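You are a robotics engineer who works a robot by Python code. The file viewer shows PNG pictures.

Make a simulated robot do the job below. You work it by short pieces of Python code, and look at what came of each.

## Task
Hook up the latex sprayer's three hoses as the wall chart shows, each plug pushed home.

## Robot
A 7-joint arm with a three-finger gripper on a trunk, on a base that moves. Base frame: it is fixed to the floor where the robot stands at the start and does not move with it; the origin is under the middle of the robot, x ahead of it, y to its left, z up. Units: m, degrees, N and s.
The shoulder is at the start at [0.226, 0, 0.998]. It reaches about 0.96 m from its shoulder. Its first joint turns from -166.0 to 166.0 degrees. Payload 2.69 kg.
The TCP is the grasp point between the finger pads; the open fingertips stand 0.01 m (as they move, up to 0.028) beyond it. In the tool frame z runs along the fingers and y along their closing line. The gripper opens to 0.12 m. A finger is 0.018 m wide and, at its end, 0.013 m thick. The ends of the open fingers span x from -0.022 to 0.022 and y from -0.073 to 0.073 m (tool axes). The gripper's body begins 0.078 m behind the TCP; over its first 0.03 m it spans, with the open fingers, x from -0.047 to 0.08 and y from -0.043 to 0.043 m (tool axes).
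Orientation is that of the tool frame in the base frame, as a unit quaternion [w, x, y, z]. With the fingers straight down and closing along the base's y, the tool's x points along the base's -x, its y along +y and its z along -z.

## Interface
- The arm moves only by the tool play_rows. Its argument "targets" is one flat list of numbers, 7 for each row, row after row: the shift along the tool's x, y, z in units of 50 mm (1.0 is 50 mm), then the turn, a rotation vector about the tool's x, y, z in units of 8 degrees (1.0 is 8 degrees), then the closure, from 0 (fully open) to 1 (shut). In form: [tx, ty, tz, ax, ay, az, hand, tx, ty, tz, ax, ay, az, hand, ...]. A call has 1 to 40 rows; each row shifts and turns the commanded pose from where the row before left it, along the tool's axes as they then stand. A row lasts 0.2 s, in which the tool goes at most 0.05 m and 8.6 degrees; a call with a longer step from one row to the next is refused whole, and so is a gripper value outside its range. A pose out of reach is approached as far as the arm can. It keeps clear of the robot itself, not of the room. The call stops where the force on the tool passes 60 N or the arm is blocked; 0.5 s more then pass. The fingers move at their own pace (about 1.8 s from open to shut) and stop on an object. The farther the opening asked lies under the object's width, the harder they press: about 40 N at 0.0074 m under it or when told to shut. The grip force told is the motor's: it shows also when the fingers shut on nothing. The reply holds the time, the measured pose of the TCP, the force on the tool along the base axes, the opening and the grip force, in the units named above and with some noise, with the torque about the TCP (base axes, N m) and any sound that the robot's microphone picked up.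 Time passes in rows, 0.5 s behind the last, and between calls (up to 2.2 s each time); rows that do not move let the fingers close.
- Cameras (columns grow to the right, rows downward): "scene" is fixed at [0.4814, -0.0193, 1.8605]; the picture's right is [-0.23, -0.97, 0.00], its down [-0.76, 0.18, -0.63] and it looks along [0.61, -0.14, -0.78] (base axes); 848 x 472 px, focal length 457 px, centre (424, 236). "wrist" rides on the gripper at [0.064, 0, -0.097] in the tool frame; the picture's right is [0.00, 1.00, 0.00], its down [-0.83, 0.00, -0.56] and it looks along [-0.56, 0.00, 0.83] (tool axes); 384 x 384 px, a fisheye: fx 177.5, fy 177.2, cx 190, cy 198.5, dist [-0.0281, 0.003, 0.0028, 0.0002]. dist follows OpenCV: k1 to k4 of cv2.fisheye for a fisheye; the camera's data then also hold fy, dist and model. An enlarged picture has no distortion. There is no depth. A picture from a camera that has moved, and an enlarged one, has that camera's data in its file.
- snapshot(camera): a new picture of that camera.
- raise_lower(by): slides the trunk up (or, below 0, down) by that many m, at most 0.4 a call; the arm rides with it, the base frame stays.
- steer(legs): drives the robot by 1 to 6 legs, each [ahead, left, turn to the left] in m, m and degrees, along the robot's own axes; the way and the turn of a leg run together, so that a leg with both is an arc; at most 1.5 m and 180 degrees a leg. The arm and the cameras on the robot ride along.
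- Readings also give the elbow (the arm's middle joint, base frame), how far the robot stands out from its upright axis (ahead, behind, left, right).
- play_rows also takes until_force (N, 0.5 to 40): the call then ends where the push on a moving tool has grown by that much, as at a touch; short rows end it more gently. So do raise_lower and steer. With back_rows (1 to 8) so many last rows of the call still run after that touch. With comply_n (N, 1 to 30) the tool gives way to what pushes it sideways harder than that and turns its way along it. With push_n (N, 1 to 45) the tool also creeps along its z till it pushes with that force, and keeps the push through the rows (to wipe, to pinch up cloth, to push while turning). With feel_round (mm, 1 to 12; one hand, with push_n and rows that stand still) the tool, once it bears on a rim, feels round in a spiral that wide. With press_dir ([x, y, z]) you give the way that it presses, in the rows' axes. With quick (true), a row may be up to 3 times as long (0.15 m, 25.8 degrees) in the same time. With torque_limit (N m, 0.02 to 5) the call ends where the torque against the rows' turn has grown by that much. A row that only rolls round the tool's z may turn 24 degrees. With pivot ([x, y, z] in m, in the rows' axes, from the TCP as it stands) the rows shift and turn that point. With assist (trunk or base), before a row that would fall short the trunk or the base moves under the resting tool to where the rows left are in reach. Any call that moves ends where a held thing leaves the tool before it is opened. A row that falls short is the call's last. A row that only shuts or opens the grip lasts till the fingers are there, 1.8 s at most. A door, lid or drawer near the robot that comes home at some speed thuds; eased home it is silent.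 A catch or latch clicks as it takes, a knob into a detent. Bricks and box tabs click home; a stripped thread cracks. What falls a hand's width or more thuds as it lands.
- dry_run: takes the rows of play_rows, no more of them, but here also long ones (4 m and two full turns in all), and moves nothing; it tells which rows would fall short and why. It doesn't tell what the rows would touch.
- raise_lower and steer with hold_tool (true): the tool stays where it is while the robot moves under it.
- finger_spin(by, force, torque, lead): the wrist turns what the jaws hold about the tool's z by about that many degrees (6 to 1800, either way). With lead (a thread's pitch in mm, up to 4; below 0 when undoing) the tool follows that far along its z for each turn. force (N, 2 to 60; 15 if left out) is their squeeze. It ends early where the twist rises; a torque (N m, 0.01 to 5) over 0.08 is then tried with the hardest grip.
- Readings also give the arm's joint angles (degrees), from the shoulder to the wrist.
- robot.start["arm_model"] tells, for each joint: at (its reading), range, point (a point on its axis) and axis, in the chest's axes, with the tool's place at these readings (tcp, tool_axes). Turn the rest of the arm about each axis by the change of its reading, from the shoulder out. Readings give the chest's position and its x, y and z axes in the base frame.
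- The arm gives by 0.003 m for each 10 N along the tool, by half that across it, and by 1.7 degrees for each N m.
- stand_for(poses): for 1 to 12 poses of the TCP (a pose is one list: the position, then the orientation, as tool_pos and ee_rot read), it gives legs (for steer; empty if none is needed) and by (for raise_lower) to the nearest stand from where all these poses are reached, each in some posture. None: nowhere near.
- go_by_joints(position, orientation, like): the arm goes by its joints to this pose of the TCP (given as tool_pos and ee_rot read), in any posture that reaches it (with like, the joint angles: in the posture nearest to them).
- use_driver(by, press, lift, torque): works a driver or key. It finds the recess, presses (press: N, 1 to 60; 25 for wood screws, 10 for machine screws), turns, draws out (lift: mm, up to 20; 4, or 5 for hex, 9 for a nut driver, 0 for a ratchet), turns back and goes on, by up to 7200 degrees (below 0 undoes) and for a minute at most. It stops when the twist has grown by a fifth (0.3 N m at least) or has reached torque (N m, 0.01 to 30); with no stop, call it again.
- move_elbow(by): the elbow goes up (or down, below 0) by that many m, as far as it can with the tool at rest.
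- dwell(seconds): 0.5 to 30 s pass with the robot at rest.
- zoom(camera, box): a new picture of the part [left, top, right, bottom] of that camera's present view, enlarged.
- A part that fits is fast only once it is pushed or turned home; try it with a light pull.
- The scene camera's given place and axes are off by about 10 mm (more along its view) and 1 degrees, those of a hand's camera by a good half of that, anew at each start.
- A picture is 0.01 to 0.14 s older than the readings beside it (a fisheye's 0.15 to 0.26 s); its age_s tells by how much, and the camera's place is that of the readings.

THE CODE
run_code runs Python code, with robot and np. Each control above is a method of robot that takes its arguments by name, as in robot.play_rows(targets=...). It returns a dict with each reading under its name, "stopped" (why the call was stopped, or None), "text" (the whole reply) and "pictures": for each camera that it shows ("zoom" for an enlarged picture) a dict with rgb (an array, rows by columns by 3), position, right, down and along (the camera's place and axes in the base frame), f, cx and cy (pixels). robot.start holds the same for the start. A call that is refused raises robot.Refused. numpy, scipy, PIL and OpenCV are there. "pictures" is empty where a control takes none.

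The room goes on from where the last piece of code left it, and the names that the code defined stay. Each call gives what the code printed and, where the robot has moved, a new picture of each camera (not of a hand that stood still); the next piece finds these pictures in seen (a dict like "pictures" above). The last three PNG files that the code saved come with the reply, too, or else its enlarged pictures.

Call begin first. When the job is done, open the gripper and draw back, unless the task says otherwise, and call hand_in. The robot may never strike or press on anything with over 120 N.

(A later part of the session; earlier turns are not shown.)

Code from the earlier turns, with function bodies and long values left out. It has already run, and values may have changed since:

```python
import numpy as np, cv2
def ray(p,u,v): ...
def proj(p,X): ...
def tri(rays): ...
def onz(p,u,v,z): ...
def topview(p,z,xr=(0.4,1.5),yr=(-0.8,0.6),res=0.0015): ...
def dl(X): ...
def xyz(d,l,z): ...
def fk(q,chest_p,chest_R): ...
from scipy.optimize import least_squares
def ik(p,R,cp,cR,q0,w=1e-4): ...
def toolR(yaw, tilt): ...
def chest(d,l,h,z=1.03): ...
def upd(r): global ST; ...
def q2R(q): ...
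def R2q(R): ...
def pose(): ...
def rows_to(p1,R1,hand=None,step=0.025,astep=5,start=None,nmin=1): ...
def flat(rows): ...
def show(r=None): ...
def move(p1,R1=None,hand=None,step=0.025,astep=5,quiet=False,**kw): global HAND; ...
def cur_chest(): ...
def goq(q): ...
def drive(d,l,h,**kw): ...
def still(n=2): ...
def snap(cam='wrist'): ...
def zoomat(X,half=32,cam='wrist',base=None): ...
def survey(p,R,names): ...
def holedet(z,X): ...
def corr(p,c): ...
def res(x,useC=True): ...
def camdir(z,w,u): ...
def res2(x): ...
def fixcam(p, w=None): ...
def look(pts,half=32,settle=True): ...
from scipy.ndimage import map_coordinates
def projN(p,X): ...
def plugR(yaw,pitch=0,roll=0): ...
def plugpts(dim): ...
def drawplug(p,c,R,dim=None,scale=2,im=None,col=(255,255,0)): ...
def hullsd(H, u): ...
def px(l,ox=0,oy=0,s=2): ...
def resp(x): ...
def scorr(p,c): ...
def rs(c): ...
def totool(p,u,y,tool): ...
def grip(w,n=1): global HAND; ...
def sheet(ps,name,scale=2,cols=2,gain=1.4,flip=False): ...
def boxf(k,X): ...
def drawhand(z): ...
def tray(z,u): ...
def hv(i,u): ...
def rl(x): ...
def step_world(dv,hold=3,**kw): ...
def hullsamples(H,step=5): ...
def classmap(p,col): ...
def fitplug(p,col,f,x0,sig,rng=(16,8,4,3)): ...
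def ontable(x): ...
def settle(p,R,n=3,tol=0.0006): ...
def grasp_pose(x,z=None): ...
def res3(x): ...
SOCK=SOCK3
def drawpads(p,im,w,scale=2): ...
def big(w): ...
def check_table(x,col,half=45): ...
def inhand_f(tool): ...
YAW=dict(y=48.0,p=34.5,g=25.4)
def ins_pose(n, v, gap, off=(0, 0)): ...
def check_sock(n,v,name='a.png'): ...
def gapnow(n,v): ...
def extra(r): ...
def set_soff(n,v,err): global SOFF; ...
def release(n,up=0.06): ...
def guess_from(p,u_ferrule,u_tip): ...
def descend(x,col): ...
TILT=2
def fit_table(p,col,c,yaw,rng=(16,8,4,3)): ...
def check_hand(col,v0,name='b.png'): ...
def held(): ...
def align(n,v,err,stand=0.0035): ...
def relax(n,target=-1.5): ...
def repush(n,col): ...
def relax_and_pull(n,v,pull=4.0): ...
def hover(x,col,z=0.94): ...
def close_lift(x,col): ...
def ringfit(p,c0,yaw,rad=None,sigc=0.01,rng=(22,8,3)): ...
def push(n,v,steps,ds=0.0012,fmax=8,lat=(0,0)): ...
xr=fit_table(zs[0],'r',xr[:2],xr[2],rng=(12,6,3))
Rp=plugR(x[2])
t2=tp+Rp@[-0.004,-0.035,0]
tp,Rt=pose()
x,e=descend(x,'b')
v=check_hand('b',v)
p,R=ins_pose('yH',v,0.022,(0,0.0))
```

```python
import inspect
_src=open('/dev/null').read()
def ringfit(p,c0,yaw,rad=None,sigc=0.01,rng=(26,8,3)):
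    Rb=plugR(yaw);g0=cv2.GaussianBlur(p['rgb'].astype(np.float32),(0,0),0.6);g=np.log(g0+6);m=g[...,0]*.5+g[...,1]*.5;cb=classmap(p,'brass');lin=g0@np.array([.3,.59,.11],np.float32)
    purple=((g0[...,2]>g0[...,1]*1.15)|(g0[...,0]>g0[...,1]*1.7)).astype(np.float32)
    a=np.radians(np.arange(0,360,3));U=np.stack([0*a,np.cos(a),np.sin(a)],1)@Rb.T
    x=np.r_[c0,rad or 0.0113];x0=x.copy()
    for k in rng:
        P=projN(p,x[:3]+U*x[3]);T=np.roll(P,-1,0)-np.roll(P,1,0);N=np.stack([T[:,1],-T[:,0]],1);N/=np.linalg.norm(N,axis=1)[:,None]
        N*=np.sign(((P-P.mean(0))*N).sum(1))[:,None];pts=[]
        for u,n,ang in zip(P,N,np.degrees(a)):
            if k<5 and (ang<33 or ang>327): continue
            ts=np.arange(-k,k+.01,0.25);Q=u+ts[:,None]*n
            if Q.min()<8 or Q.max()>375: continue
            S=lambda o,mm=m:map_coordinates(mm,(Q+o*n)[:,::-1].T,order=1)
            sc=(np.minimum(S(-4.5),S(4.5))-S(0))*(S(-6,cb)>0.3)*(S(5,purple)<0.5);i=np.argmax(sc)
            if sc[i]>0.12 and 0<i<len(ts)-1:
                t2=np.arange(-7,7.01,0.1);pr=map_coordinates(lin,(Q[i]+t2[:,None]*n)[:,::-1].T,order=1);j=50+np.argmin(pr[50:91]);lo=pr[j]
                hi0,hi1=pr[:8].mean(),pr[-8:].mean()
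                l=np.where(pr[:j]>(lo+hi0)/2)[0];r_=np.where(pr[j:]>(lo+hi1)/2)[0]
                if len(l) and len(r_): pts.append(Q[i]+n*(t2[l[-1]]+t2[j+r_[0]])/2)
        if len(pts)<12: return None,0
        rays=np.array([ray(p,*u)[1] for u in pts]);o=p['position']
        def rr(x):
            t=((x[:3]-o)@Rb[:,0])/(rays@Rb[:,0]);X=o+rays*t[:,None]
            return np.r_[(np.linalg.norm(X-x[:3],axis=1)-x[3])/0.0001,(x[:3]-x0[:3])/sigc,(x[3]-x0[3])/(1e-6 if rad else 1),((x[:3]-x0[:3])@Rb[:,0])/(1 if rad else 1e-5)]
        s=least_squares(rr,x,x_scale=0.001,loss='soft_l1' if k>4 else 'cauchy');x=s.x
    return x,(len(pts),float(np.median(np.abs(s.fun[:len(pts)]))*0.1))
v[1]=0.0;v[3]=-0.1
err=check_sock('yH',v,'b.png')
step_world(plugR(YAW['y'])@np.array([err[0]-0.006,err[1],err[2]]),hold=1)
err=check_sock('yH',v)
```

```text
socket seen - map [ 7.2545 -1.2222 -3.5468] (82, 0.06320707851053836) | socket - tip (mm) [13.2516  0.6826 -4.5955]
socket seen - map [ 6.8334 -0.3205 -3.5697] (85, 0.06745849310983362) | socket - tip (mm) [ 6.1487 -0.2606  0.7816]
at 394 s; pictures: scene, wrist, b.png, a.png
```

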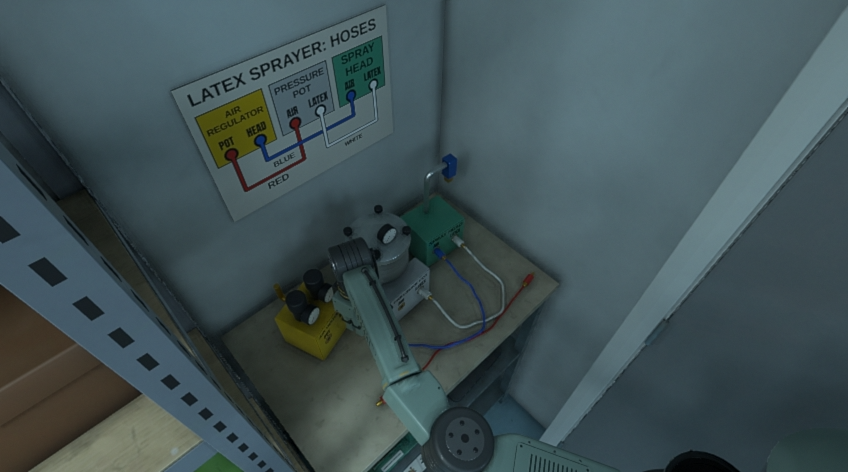

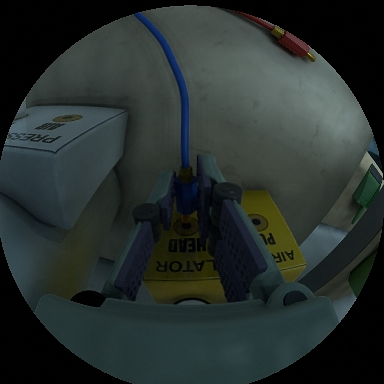

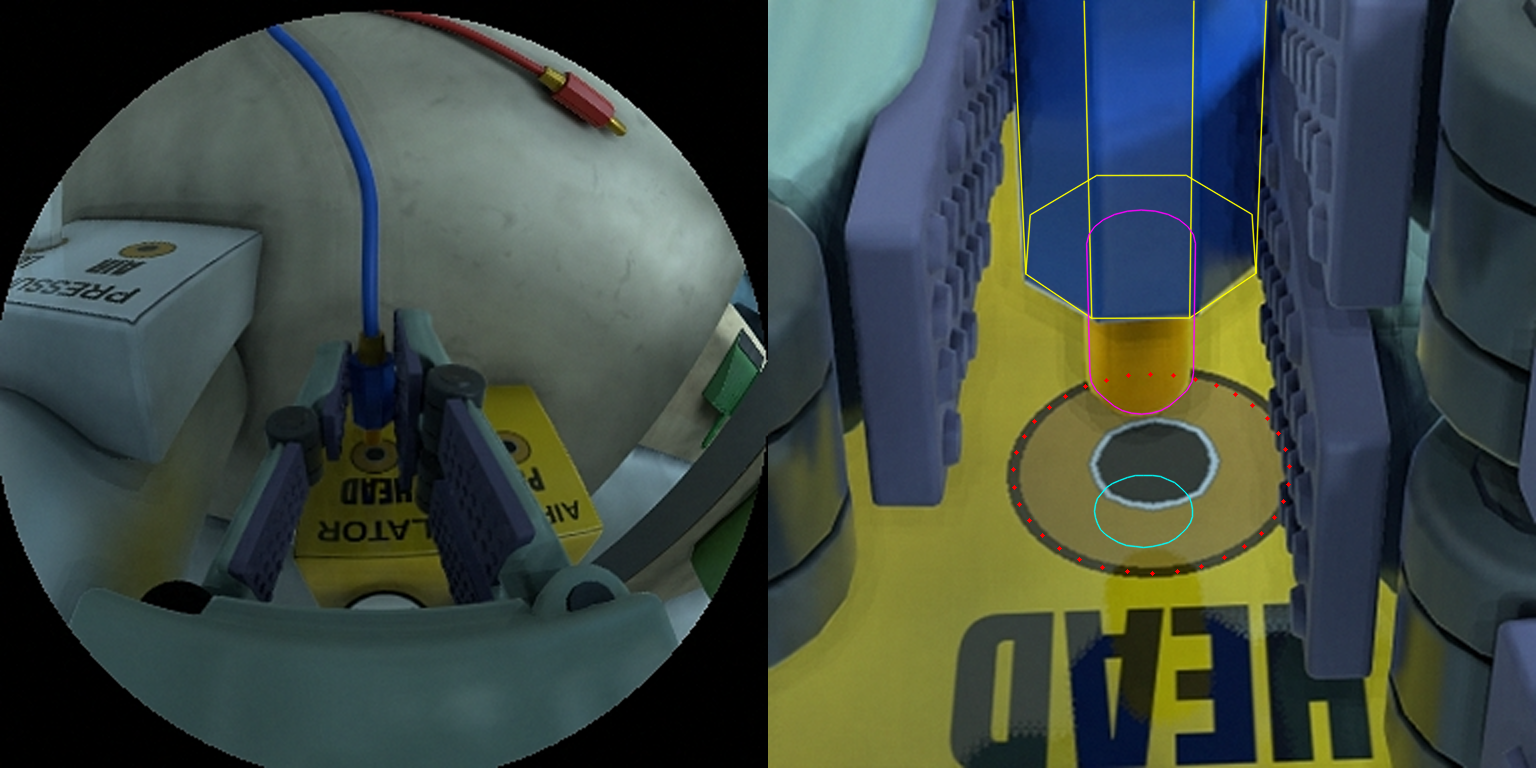

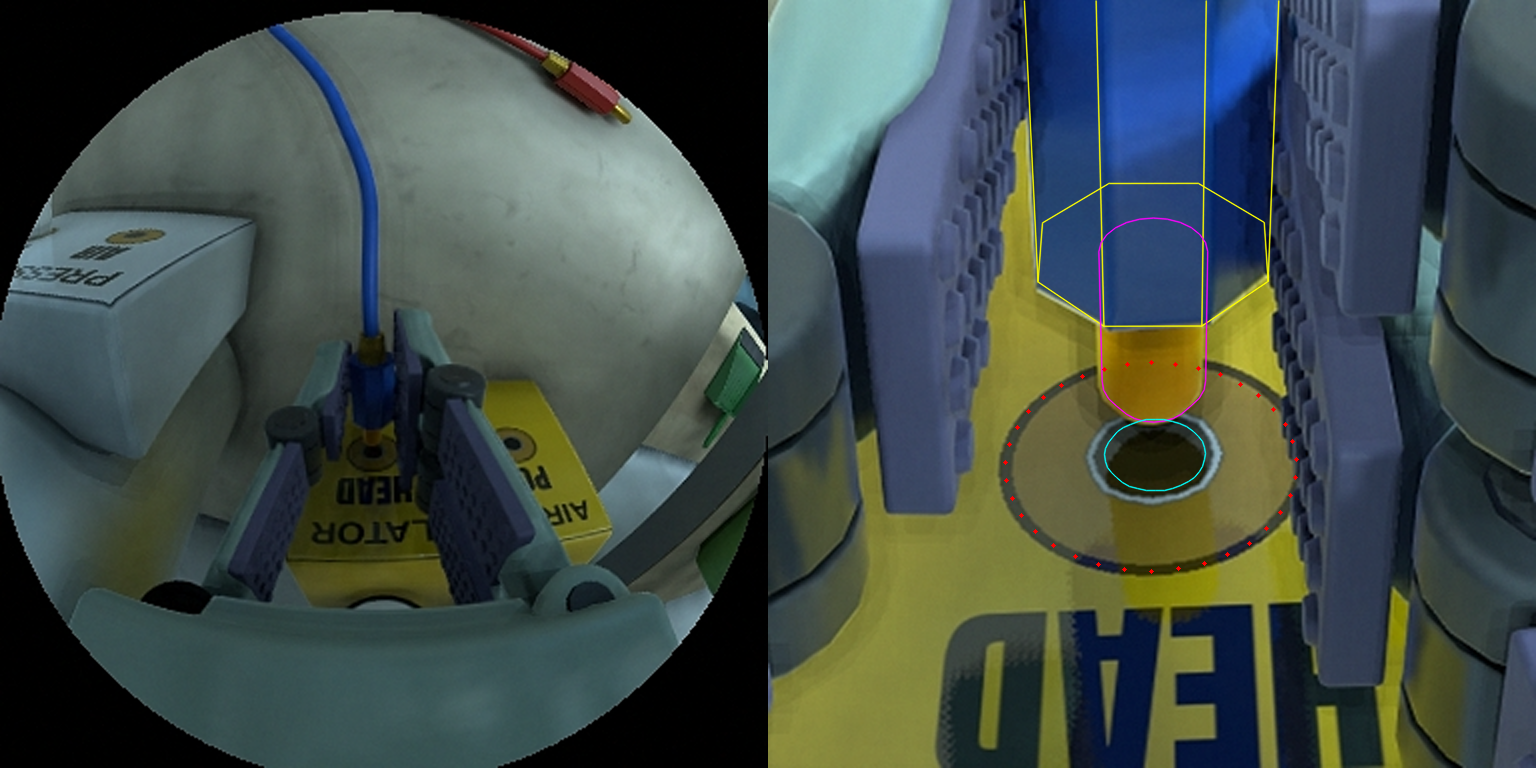

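```python
step_world(plugR(YAW['y'])@np.array([0,0.0,0.0027]),hold=1)
err=check_sock('yH',v,'b.png');set_soff('yH',v,err)
r=push('yH',v,7,0.001,2.5)
err=check_sock('yH',v)
```

```text
socket seen - map [ 5.936  -1.4062 -4.5772] (84, 0.06719409888057606) | socket - tip (mm) [ 6.4732 -0.2724 -2.2965]
[18.  -1.5 -3.9] [ 0.2  0.1 -0.6] [ 0.03 -0.01  0.  ] 0.0173 []
[18.5 -2.4 -2.3] [-0.1  0.1 -0.2] [ 0.05  0.02 -0.01] 0.0173 []
[17.1 -0.8 -4.6] [ 0.  -0.1 -0.5] [ 0.05 -0.07  0.01] 0.0173 []
[17.1 -0.9 -4.6] [-0.3 -0.2 -0.4] [0.01 0.01 0.01] 0.0173 []
[14.2 -1.6 -4.2] [-0.4  0.   0. ] [ 0.01 -0.04  0.01] 0.0173 []
[14.3 -0.5 -4. ] [-0.3  0.2 -1. ] [-0.01  0.04 -0.01] 0.0173 []
[12.4 -2.3 -4.1] [-1.8  0.9 -0.6] [0.01 0.03 0.03] 0.0173 []
socket seen - map [ 7.882  -0.0172 -3.6442] (59, 0.04544011065597993) | socket - tip (mm) [ 0.2489 -0.7452 -3.0255]
at 402 s; pictures: scene, wrist, b.png, a.png
```

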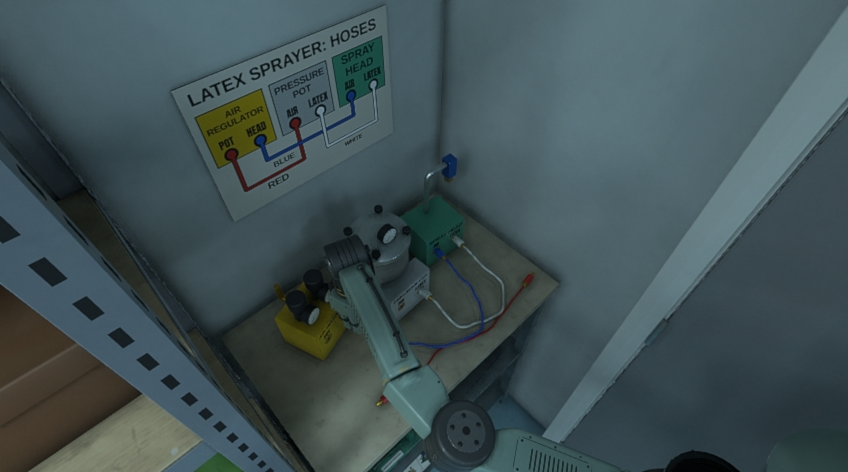

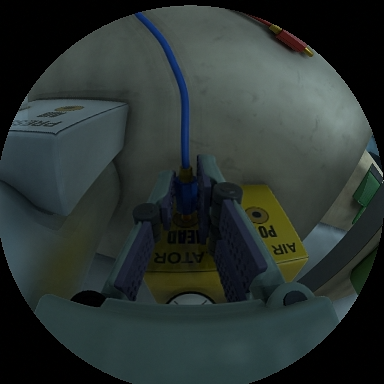

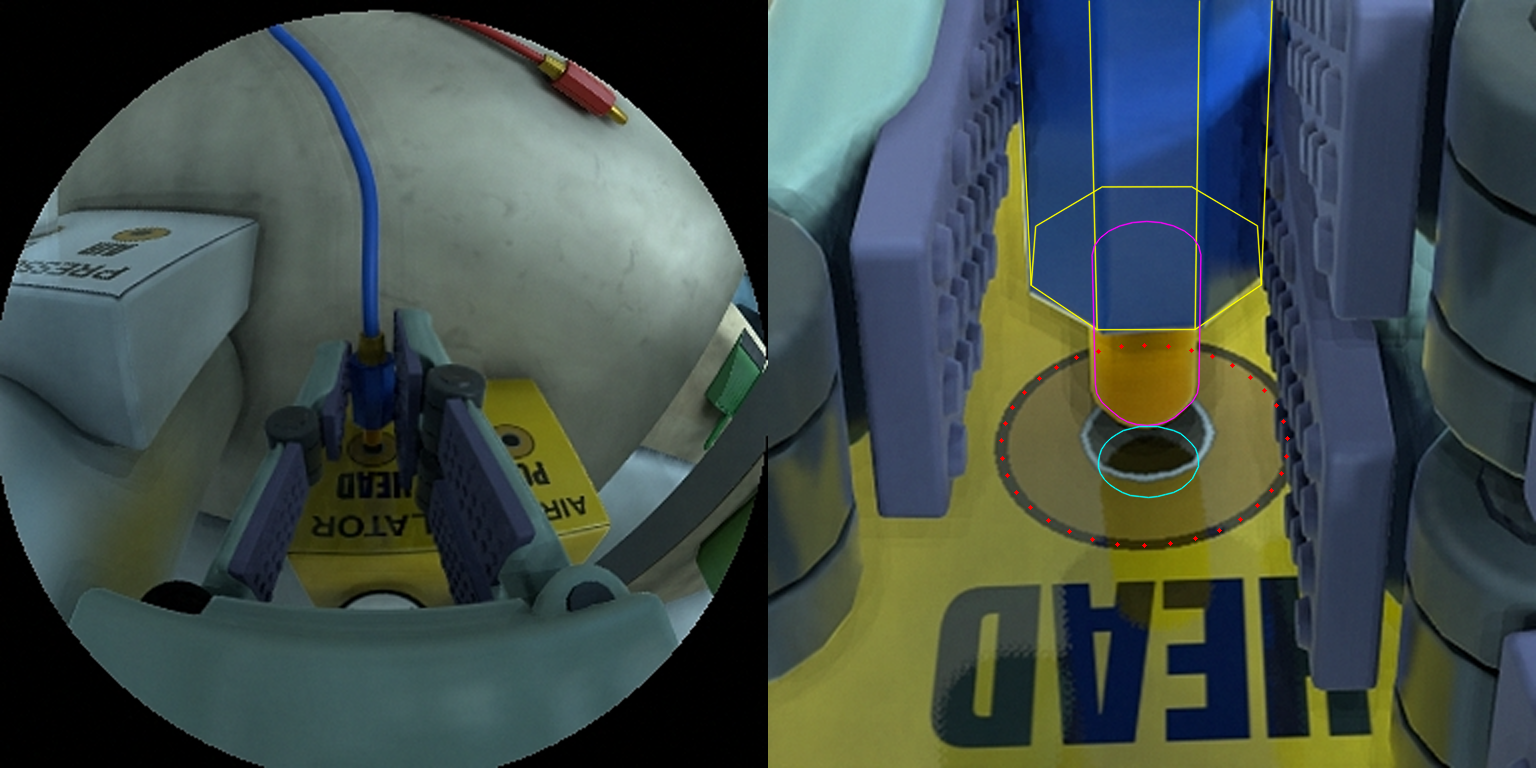

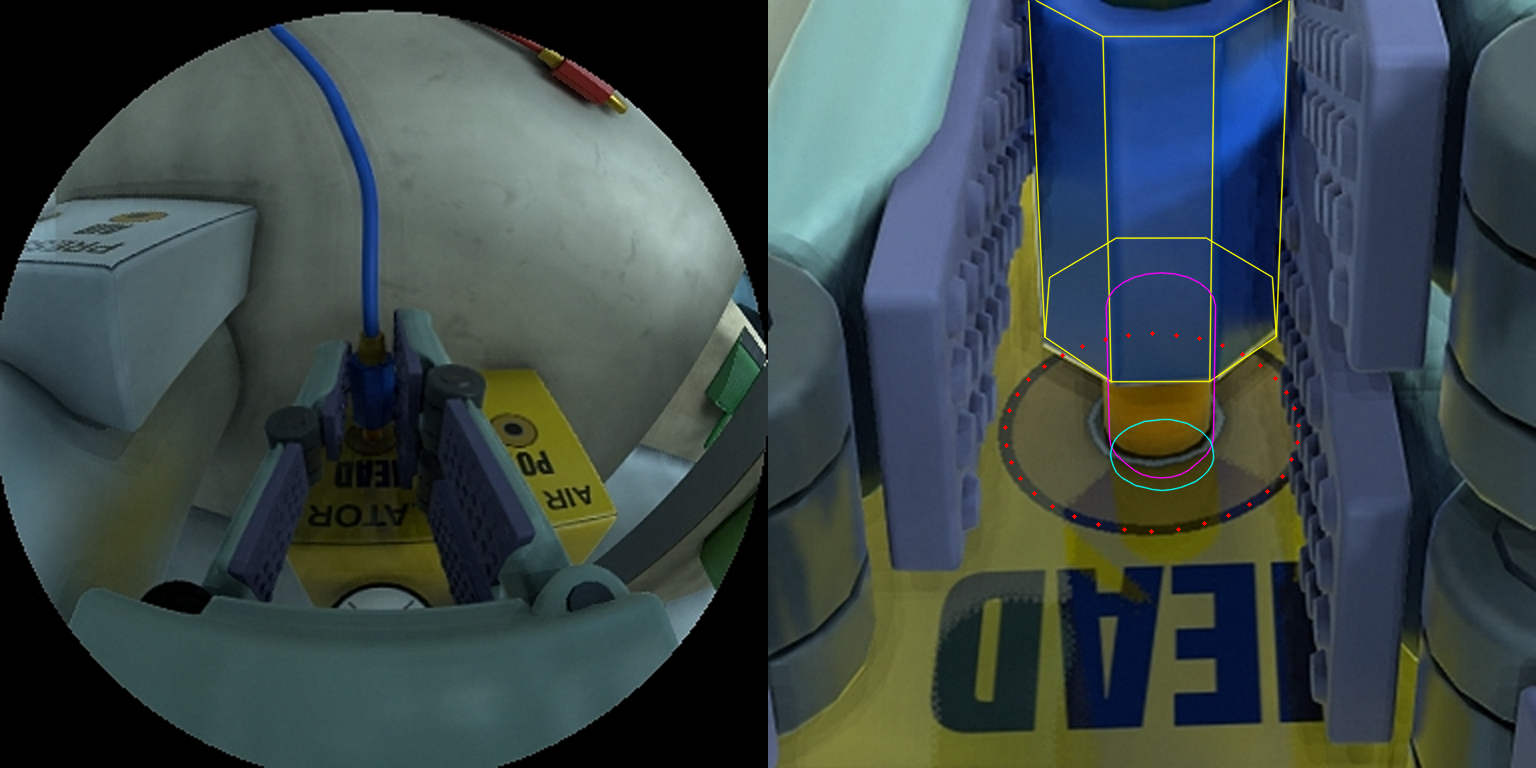

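```python
YB=np.array([-0.0032,0.0004,0.0030])
set_soff('yH',v,err+YB)
r=push('yH',v,24,0.001,19)
err=check_sock('yH',v)
```

```text
[10.4 -0.4 -0.3] [-3.   1.8 -0.3] [0.02 0.04 0.08] 0.0173 []
[11.3  1.3  0.5] [-3.9  1.3 -0.2] [0.02 0.07 0.02] 0.0173 []
[9.4 1.1 1.1] [-3.5  0.4 -0.3] [-0.01  0.04 -0.01] 0.0173 []
[ 9.1  1.4 -0.8] [-3.3  0.6 -2.3] [0.05 0.12 0.04] 0.0173 []
[ 8.7 -0.  -0.5] [-5.2  0.9 -0.2] [0.01 0.12 0.04] 0.0173 []
[ 8.4  0.  -0.5] [-6.   0.7 -1.8] [0.02 0.19 0.05] 0.0173 []
[ 6.2  0.9 -0.4] [-7.2  1.8 -0.1] [0.04 0.13 0.08] 0.0173 []
[ 5.5  0.8 -0.5] [-9.1  1.8  0.1] [0.02 0.13 0.07] 0.0173 []
[6.3 0.5 0.2] [-10.7   2.1  -0.5] [0.02 0.19 0.08] 0.0173 []
[6.  0.4 0.3] [-11.6   0.6  -0.3] [0.01 0.23 0.02] 0.0173 []
[ 5.5  1.7 -0.2] [-13.    1.6  -0.6] [0.02 0.25 0.06] 0.0173 []
[ 5.5  0.5 -0.5] [-10.7   0.5   0.1] [0.04 0.21 0.04] 0.0173 []
[ 4.8  0.5 -0.5] [-10.5  -0.6  -0.4] [0.03 0.23 0.04] 0.0173 ['heard: snap']
[ 1.6  0.9 -0. ] [-11.3  -0.3  -2.3] [0.01 0.28 0.07] 0.0173 []
[ 1.5  0.9 -0.1] [-14.    1.3  -0.6] [0.06 0.28 0.1 ] 0.0173 []
[ 1.5  0.9 -0.1] [-16.9   1.2  -0.1] [-0.02  0.35  0.12] 0.0173 []
[ 1.5  1.  -0.1] [-21.8   1.9  -0.6] [0.01 0.41 0.2 ] 0.0173 []
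socket seen - map [ 6.3217 -1.5758 -3.5808] (17, 0.018656460130293817) | socket - tip (mm) [-10.8956  -0.9376  -2.7667]
at 418 s; pictures: scene, wrist, a.png
```

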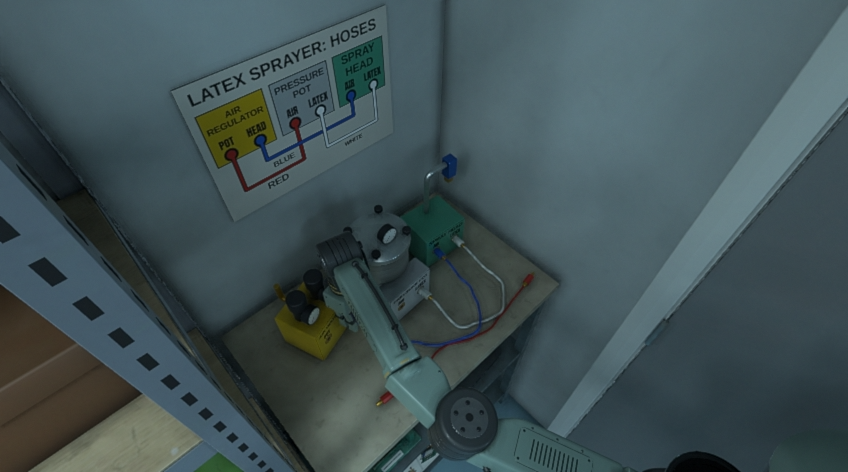

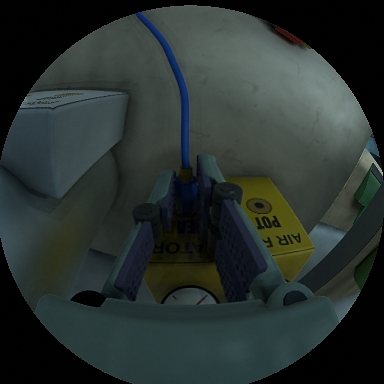

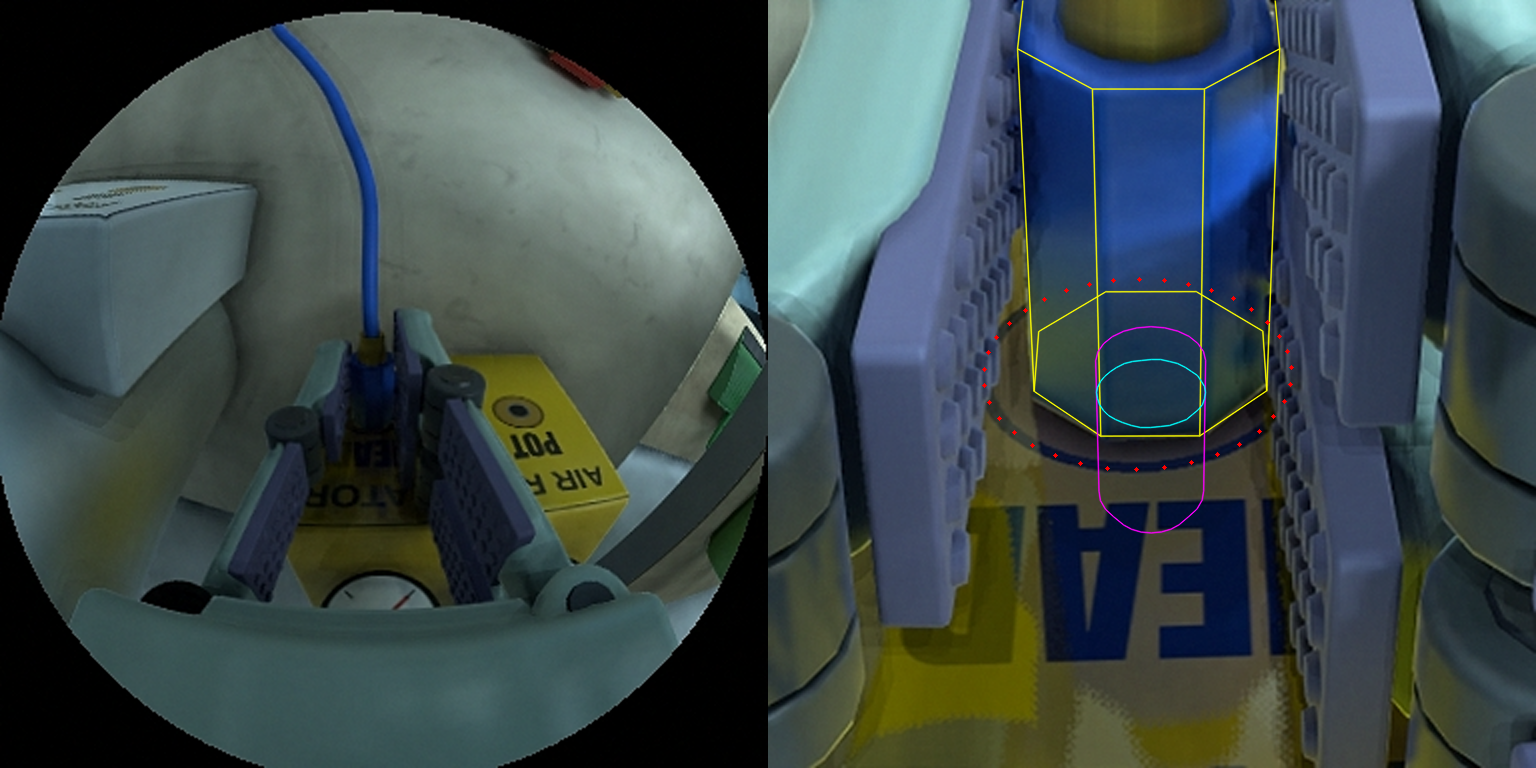

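```python
repush('yH','b');relax_and_pull('yH',v);release('yH')
wf,zs=look([SOCK['yH']-plugR(YAW['y'])[:,0]*0.012,SOCK['yP']],32);sheet([wf,zs[0]],'b.png');zyP=zs[1];wyP=wf
move(xyz(0.76,-0.49,1.0),toolR(70,TILT))
move(xyz(0.72,-0.49,0.97),toolR(117,TILT))
wf,zs=look([ontable(xr)[0]],50);sheet([wf,zs[0]],'a.png')
```

```text
relaxed [ 0.5 -1.3 -1.8] [1.5 0.9 0. ]
regrip 0.0173 [ 4.2 -0.6  0.2]
[ 4.3 -0.6  0.1] [-2.7 -1.9  0.4] [-0.09  0.05  0.02] 0.0173 []
[ 4.2 -0.6 -0. ] [-5.8 -0.7  0.4] [-0.04  0.1   0.06] 0.0173 []
[ 4.2 -0.7 -0.1] [-13.7  -0.8   0.2] [-0.07  0.23  0.08] 0.0173 []
[4.1 0.  0.7] [-16.5  -1.3   0.1] [-0.06  0.29  0.09] 0.0173 []
[4.1 0.  0.7] [-21.6  -0.1   0.1] [-0.02  0.38  0.17] 0.0173 []
relaxed [-2.3 -2.4 -0.1] [4.2 0.  0.8]
pull [4.1 0.  0.8] [-0.7 -1.5 -0. ] []
pull [ 4.6 -0.1 -0.4] [ 3.4 -1.8 -0.1] []
pull [ 4.6 -0.2 -0.4] [ 3.9 -1.5  0.1] []
pull [ 4.5 -0.1 -0.5] [ 6.3 -1.5  0. ] []
end [ 4.5 -0.2 -0.5] [-2.5 -0.5 -0. ]
t 440.3 stop None | dlz [ 0.8632 -0.5084  0.9939] yaw 47.5 zax [ 0.032  0.027 -0.999] F [-0.8, -0.2, 0.2] T [0.01, 0.0, 0.0] w 0.0346 0.1 q [-82.3, 106.6, 85.6, 50.7, -99.3, -101.6, -32.3] elb [ 0.51  -0.449  1.139] {}
t 442.3 stop None | dlz [ 0.7584 -0.4898  1.0005] yaw 70.2 zax [ 0.01   0.041 -0.999] F [-0.6, -1.1, 0.9] T [0.01, 0.01, 0.0] w 0.0346 0.1 q [-102.5, 110.0, 81.6, 81.3, -106.5, -100.1, -66.7] elb [ 0.423 -0.365  1.162] {}
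t 444.6 stop None | dlz [ 0.7211 -0.4907  0.971 ] yaw 116.9 zax [-0.021  0.027 -0.999] F [-0.3, 0.4, -0.1] T [0.02, 0.02, -0.03] w 0.0346 0.1 q [-108.5, 111.4, 84.9, 91.5, -110.0, -95.3, -116.4] elb [ 0.397 -0.35   1.163] {}
at 445 s; pictures: scene, wrist, b.png, a.png
```

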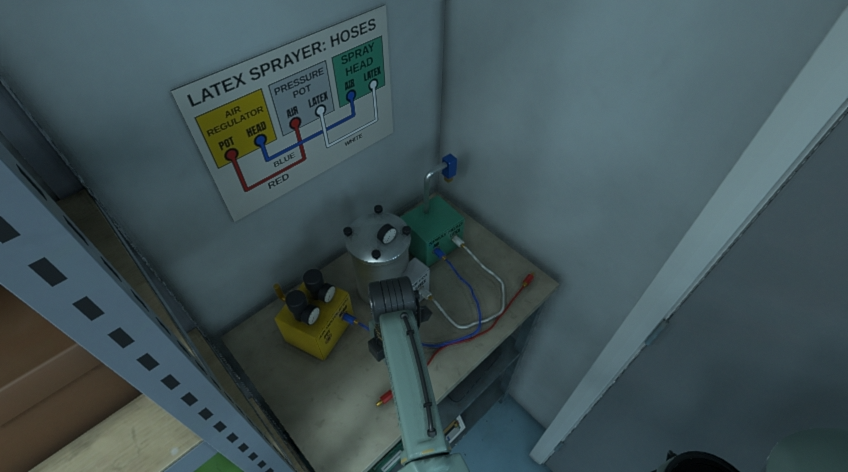

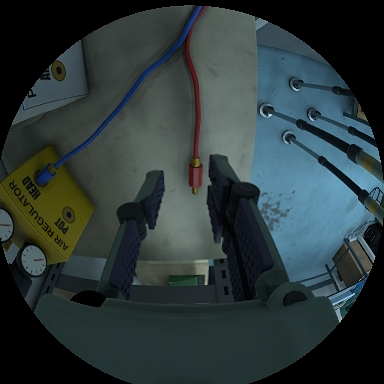

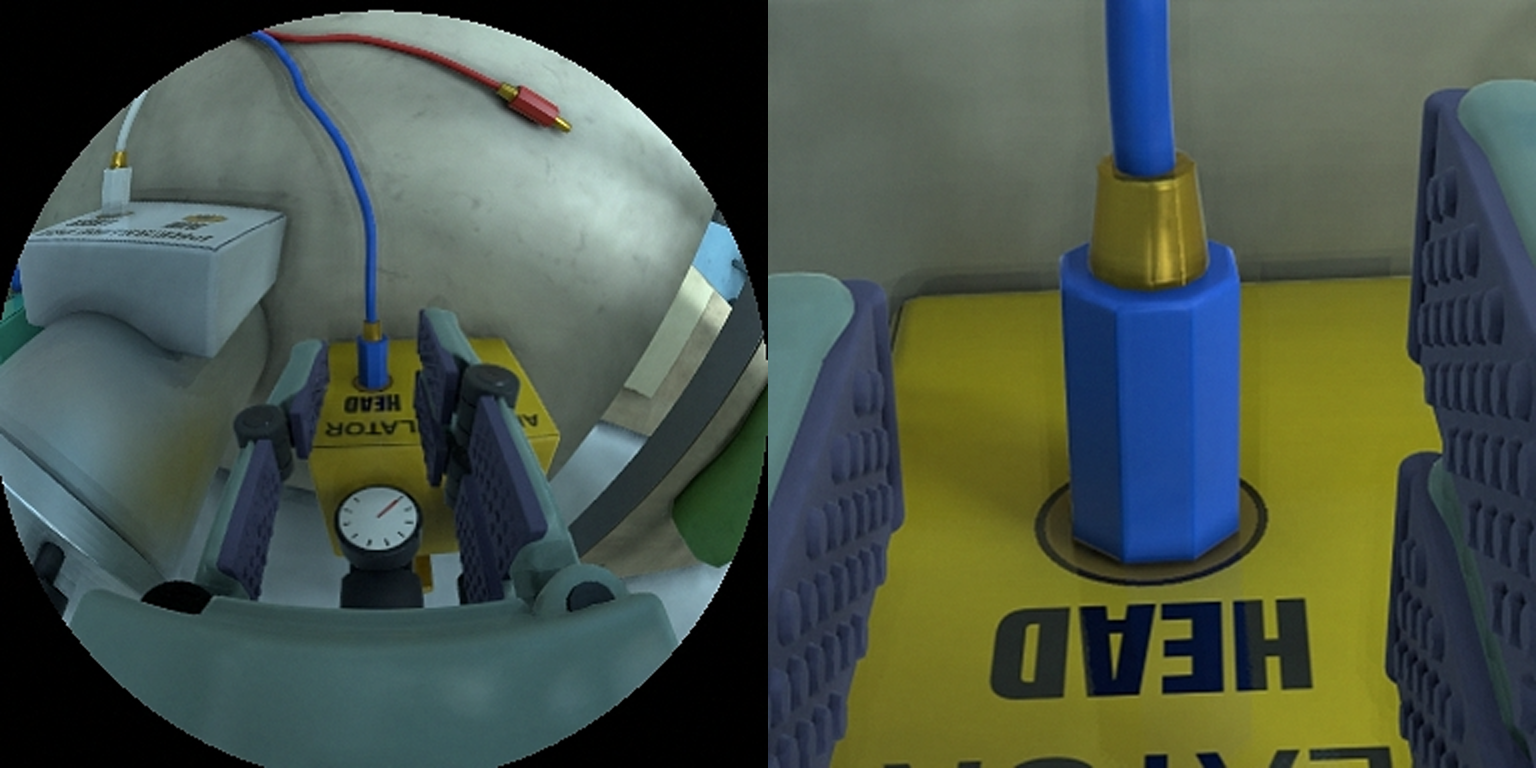

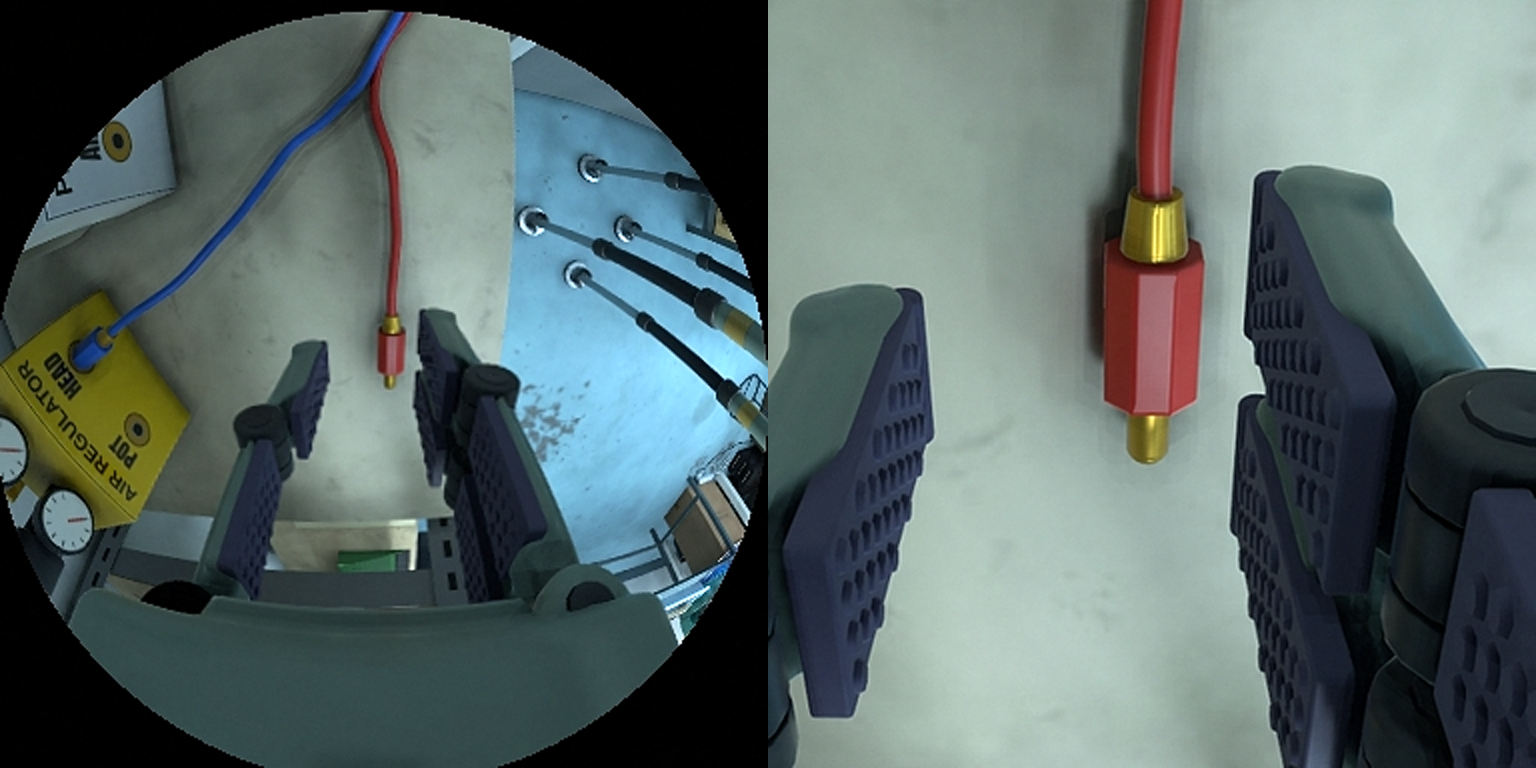

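```python
a,b=onz(wyP,315/2,447/2,0.957),onz(wyP,557/2,434/2,0.957);print('top edge yaw',np.degrees(np.arctan2(*(b-a)[[1,0]]))-90)
a,b=onz(wyP,331/2,341/2,0.864),onz(wyP,505/2,338/2,0.864);print('bottom edge yaw',np.degrees(np.arctan2(*(b-a)[[1,0]]))-90)
x=fit_table(zs[0],'r',xr[:2],xr[2],rng=(14,6,3))
x=hover(x,'r',0.93)
x,e=descend(x,'r')
if np.abs(e).max()<0.0018: v=close_lift(x,'r')
```

```text
top edge yaw 50.414543248387105
bottom edge yaw 49.551264170470404
plug [  0.8387  -0.0184 116.5029   0.8725   0.    ] [ 0.7133 -0.4415  0.8725] (56, 23, 0.46792985726366965)
t 445.9 stop None | dlz [ 0.7103 -0.4636  0.9315] yaw 116.4 zax [-0.011  0.023 -1.   ] F [0.9, -0.2, 0.2] T [0.02, -0.01, 0.02] w 0.0346 0.1 q [-112.5, 107.6, 86.3, 95.1, -106.5, -92.5, -114.5] elb [ 0.38  -0.327  1.144] {}
plug [  0.8368  -0.0182 116.5547   0.8725   0.    ] [ 0.7118 -0.4404  0.8725] (115, 49, 0.5073866076061648)
plug [  0.8387  -0.0185 116.0438   0.8725   0.    ] [ 0.7133 -0.4416  0.8725] (99, 37, 0.9577027816079493)
t 449.2 stop None | dlz [ 0.7105 -0.4654  0.8913] yaw 116.5 zax [-0.013  0.025 -1.   ] F [0.0, -0.8, -0.8] T [-0.03, 0.0, 0.0] w 0.0346 0.0 q [-112.4, 104.3, 89.0, 96.9, -103.0, -90.0, -115.8] elb [ 0.38  -0.321  1.122] {}
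plug [  0.8379  -0.0186 116.4161   0.8725   0.    ] [ 0.7125 -0.4413  0.8725] (96, 34, 0.5132143685671906)
err [ 0.8542 -0.1582 -1.8   ] [-0.16, 0.01, 0.41]
plug [  0.8392  -0.0193 115.9452   0.8725   0.    ] [ 0.7133 -0.4426  0.8725] (93, 33, 0.6951361068920505)
err [-0.5142  0.5127 -0.2   ] [-0.51, 0.37, -0.13]
t 452.4 stop None | dlz [ 0.7118 -0.4629  0.8904] yaw 116.3 zax [-0.01   0.032 -0.999] F [0.3, -0.4, -0.1] T [-0.02, 0.02, 0.02] w 0.017 39.6 q [-112.5, 104.3, 89.1, 97.3, -102.4, -89.7, -116.0] elb [ 0.38  -0.321  1.122] {}
[0.15, 0.14, -0.34] 0.017 39.8 []
[-0.19, 0.19, -0.12] 0.017 39.5 []
[0.08, -0.43, -0.45] 0.017 39.6 []
t 456.1 stop None | dlz [ 0.7104 -0.4643  0.9146] yaw 116.3 zax [-0.01   0.032 -0.999] F [-0.4, -0.7, 0.3] T [0.0, -0.03, 0.01] w 0.017 40.3 q [-112.6, 106.3, 87.4, 96.4, -104.6, -91.3, -115.4] elb [ 0.38  -0.325  1.138] {}
in hand [ 0.0238 -0.0005 -0.0173 -0.6086 -0.5     0.    ] (125, 34, 0.6081311177000828) 0.017 [0.44, -0.37, 0.1]
at 457 s; pictures: scene, wrist, a.png, b.png
```

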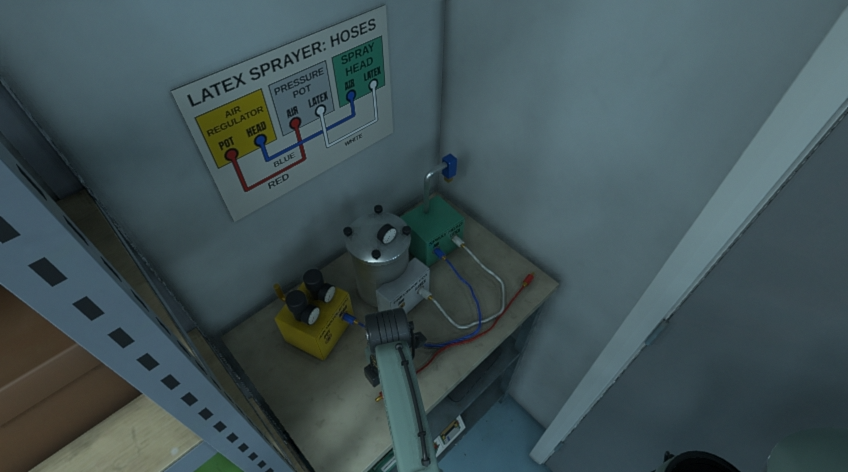

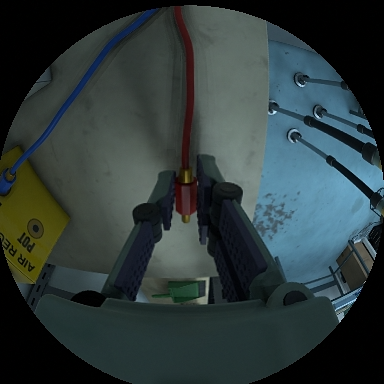

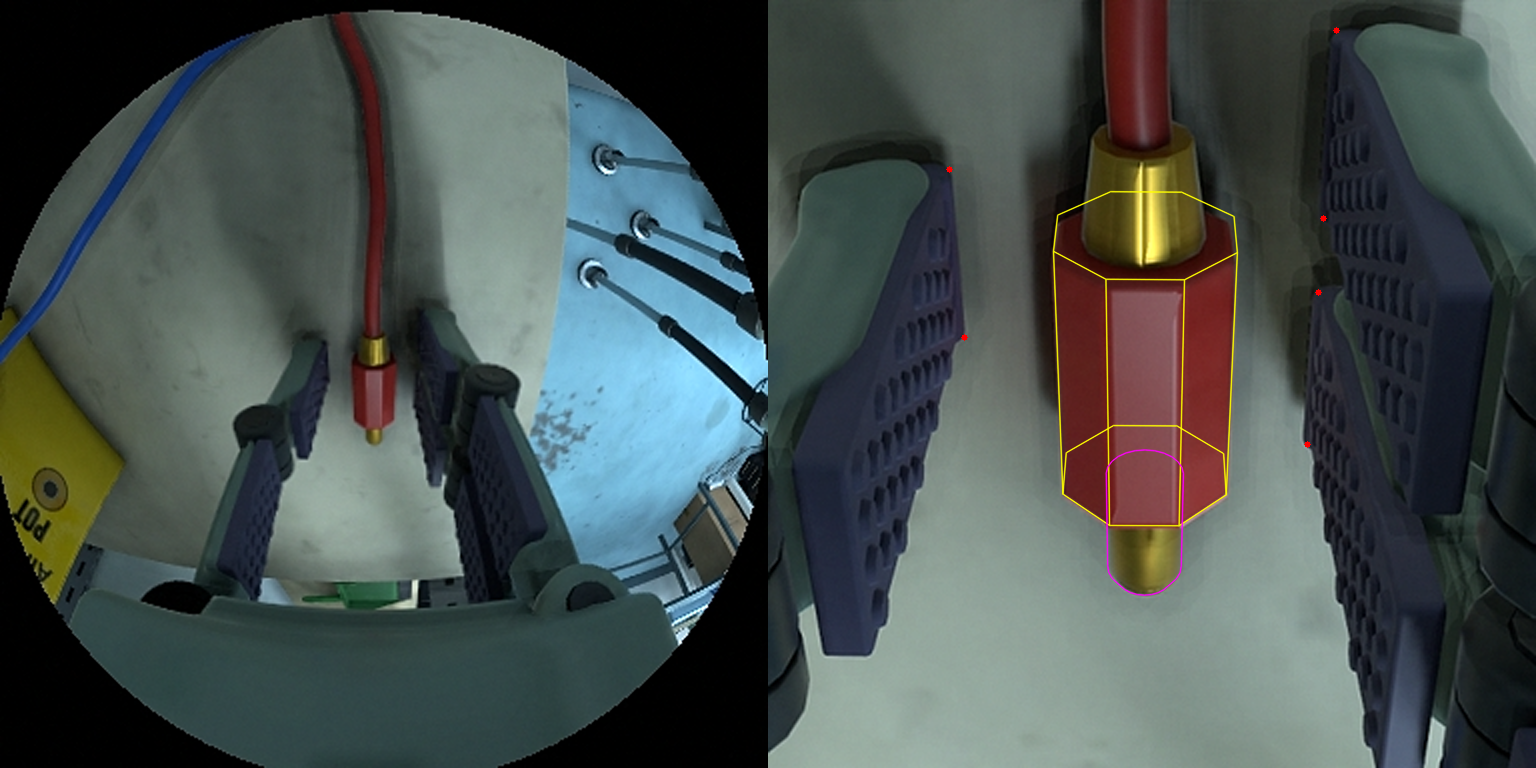

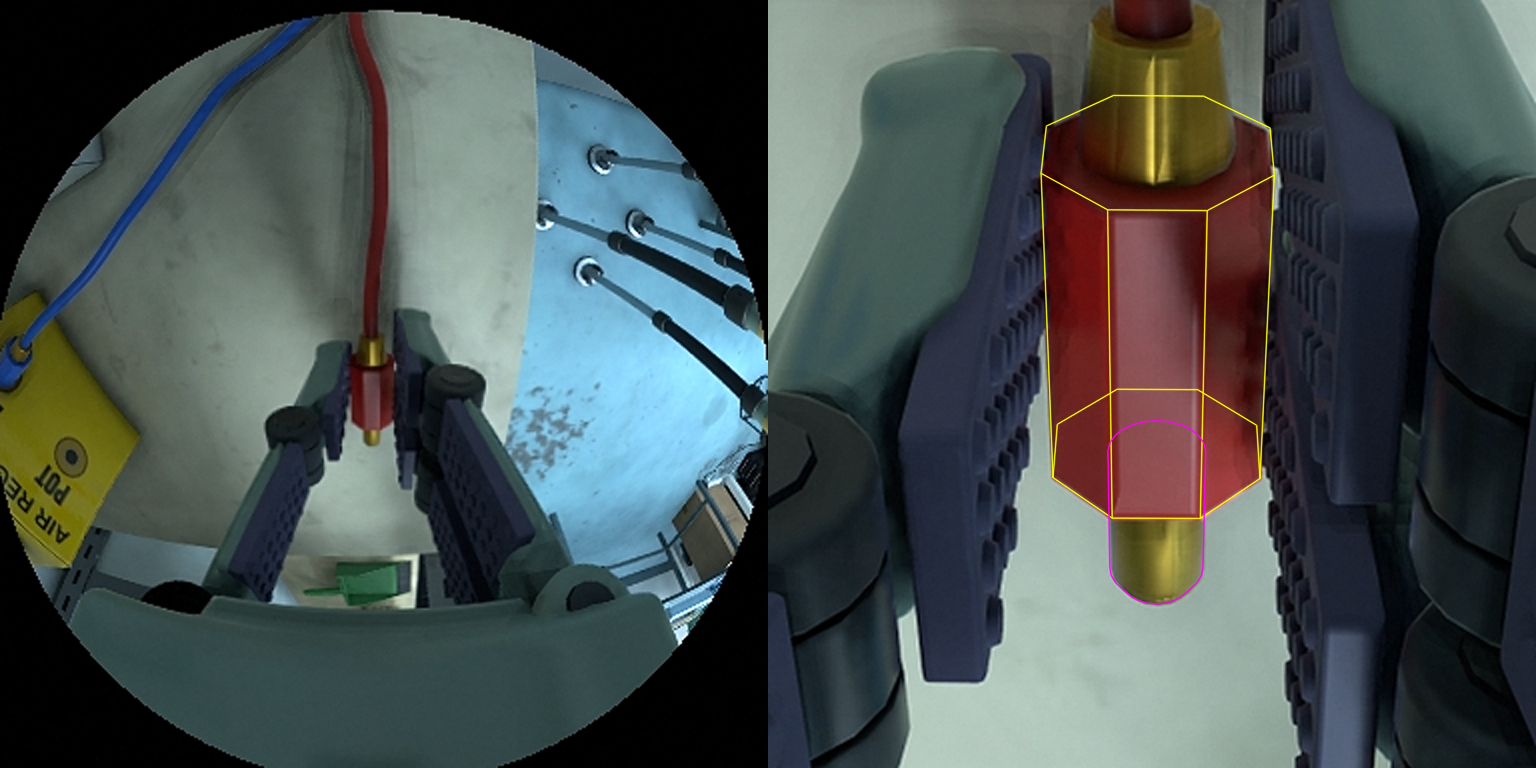

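```python
YAW['y']=49.8
v[:3]+=[0.0004,0,-0.0004]
move(xyz(0.735,-0.44,0.94),toolR(95,TILT),step=0.008,astep=3);held()
move(xyz(0.79,-0.45,0.94),toolR(55,TILT),step=0.008,astep=3);held()
p,R=ins_pose('yP',v,0.04);move(p,R,step=0.008,astep=3,until_force=5);held()
v=check_hand('r',v)
p,R=ins_pose('yP',v,0.021,(0,0.0));move(p,R,step=0.005,until_force=4);held()
err=check_sock('yP',v)
```

```text
t 458.7 stop None | dlz [ 0.7356 -0.441   0.9408] yaw 95.0 zax [-0.003  0.041 -0.999] F [-0.5, -0.5, 0.1] T [0.01, 0.01, -0.05] w 0.017 39.7 q [-110.1, 106.3, 85.5, 87.9, -103.8, -94.9, -88.6] elb [ 0.393 -0.335  1.134] {}
t 461.9 stop None | dlz [ 0.7901 -0.4514  0.9388] yaw 54.8 zax [ 0.018  0.025 -1.   ] F [0.7, 0.4, -0.8] T [0.02, 0.0, 0.02] w 0.017 40.1 q [-101.1, 103.3, 85.1, 75.3, -100.5, -96.7, -44.8] elb [ 0.438 -0.362  1.121] {}
t 463.6 stop None | dlz [ 0.8243 -0.4572  0.9357] yaw 50.4 zax [ 0.027  0.032 -0.999] F [0.7, -1.0, 0.1] T [-0.01, 0.02, -0.01] w 0.017 40.0 q [-95.3, 102.4, 85.8, 66.9, -98.3, -96.7, -37.8] elb [ 0.468 -0.381  1.114] {}
in hand [ 0.0239 -0.0005 -0.0177 -1.135  -0.5     0.    ] (104, 0, 0.5443246600584359) 0.017 [-0.36, -0.2, -0.45]
t 465.3 stop None | dlz [ 0.8412 -0.4506  0.9347] yaw 50.4 zax [ 0.026  0.03  -0.999] F [0.3, -0.5, -0.4] T [-0.03, 0.02, -0.03] w 0.017 40.1 q [-91.9, 101.9, 86.3, 60.2, -97.4, -97.3, -34.3] elb [ 0.48  -0.401  1.108] {}
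socket seen - map [ 2.0836  0.1978 -0.4515] (85, 0.04969604172181015) | socket - tip (mm) [ 9.1599 -0.5894 -0.3799]
at 466 s; pictures: scene, wrist, b.png, a.png
```

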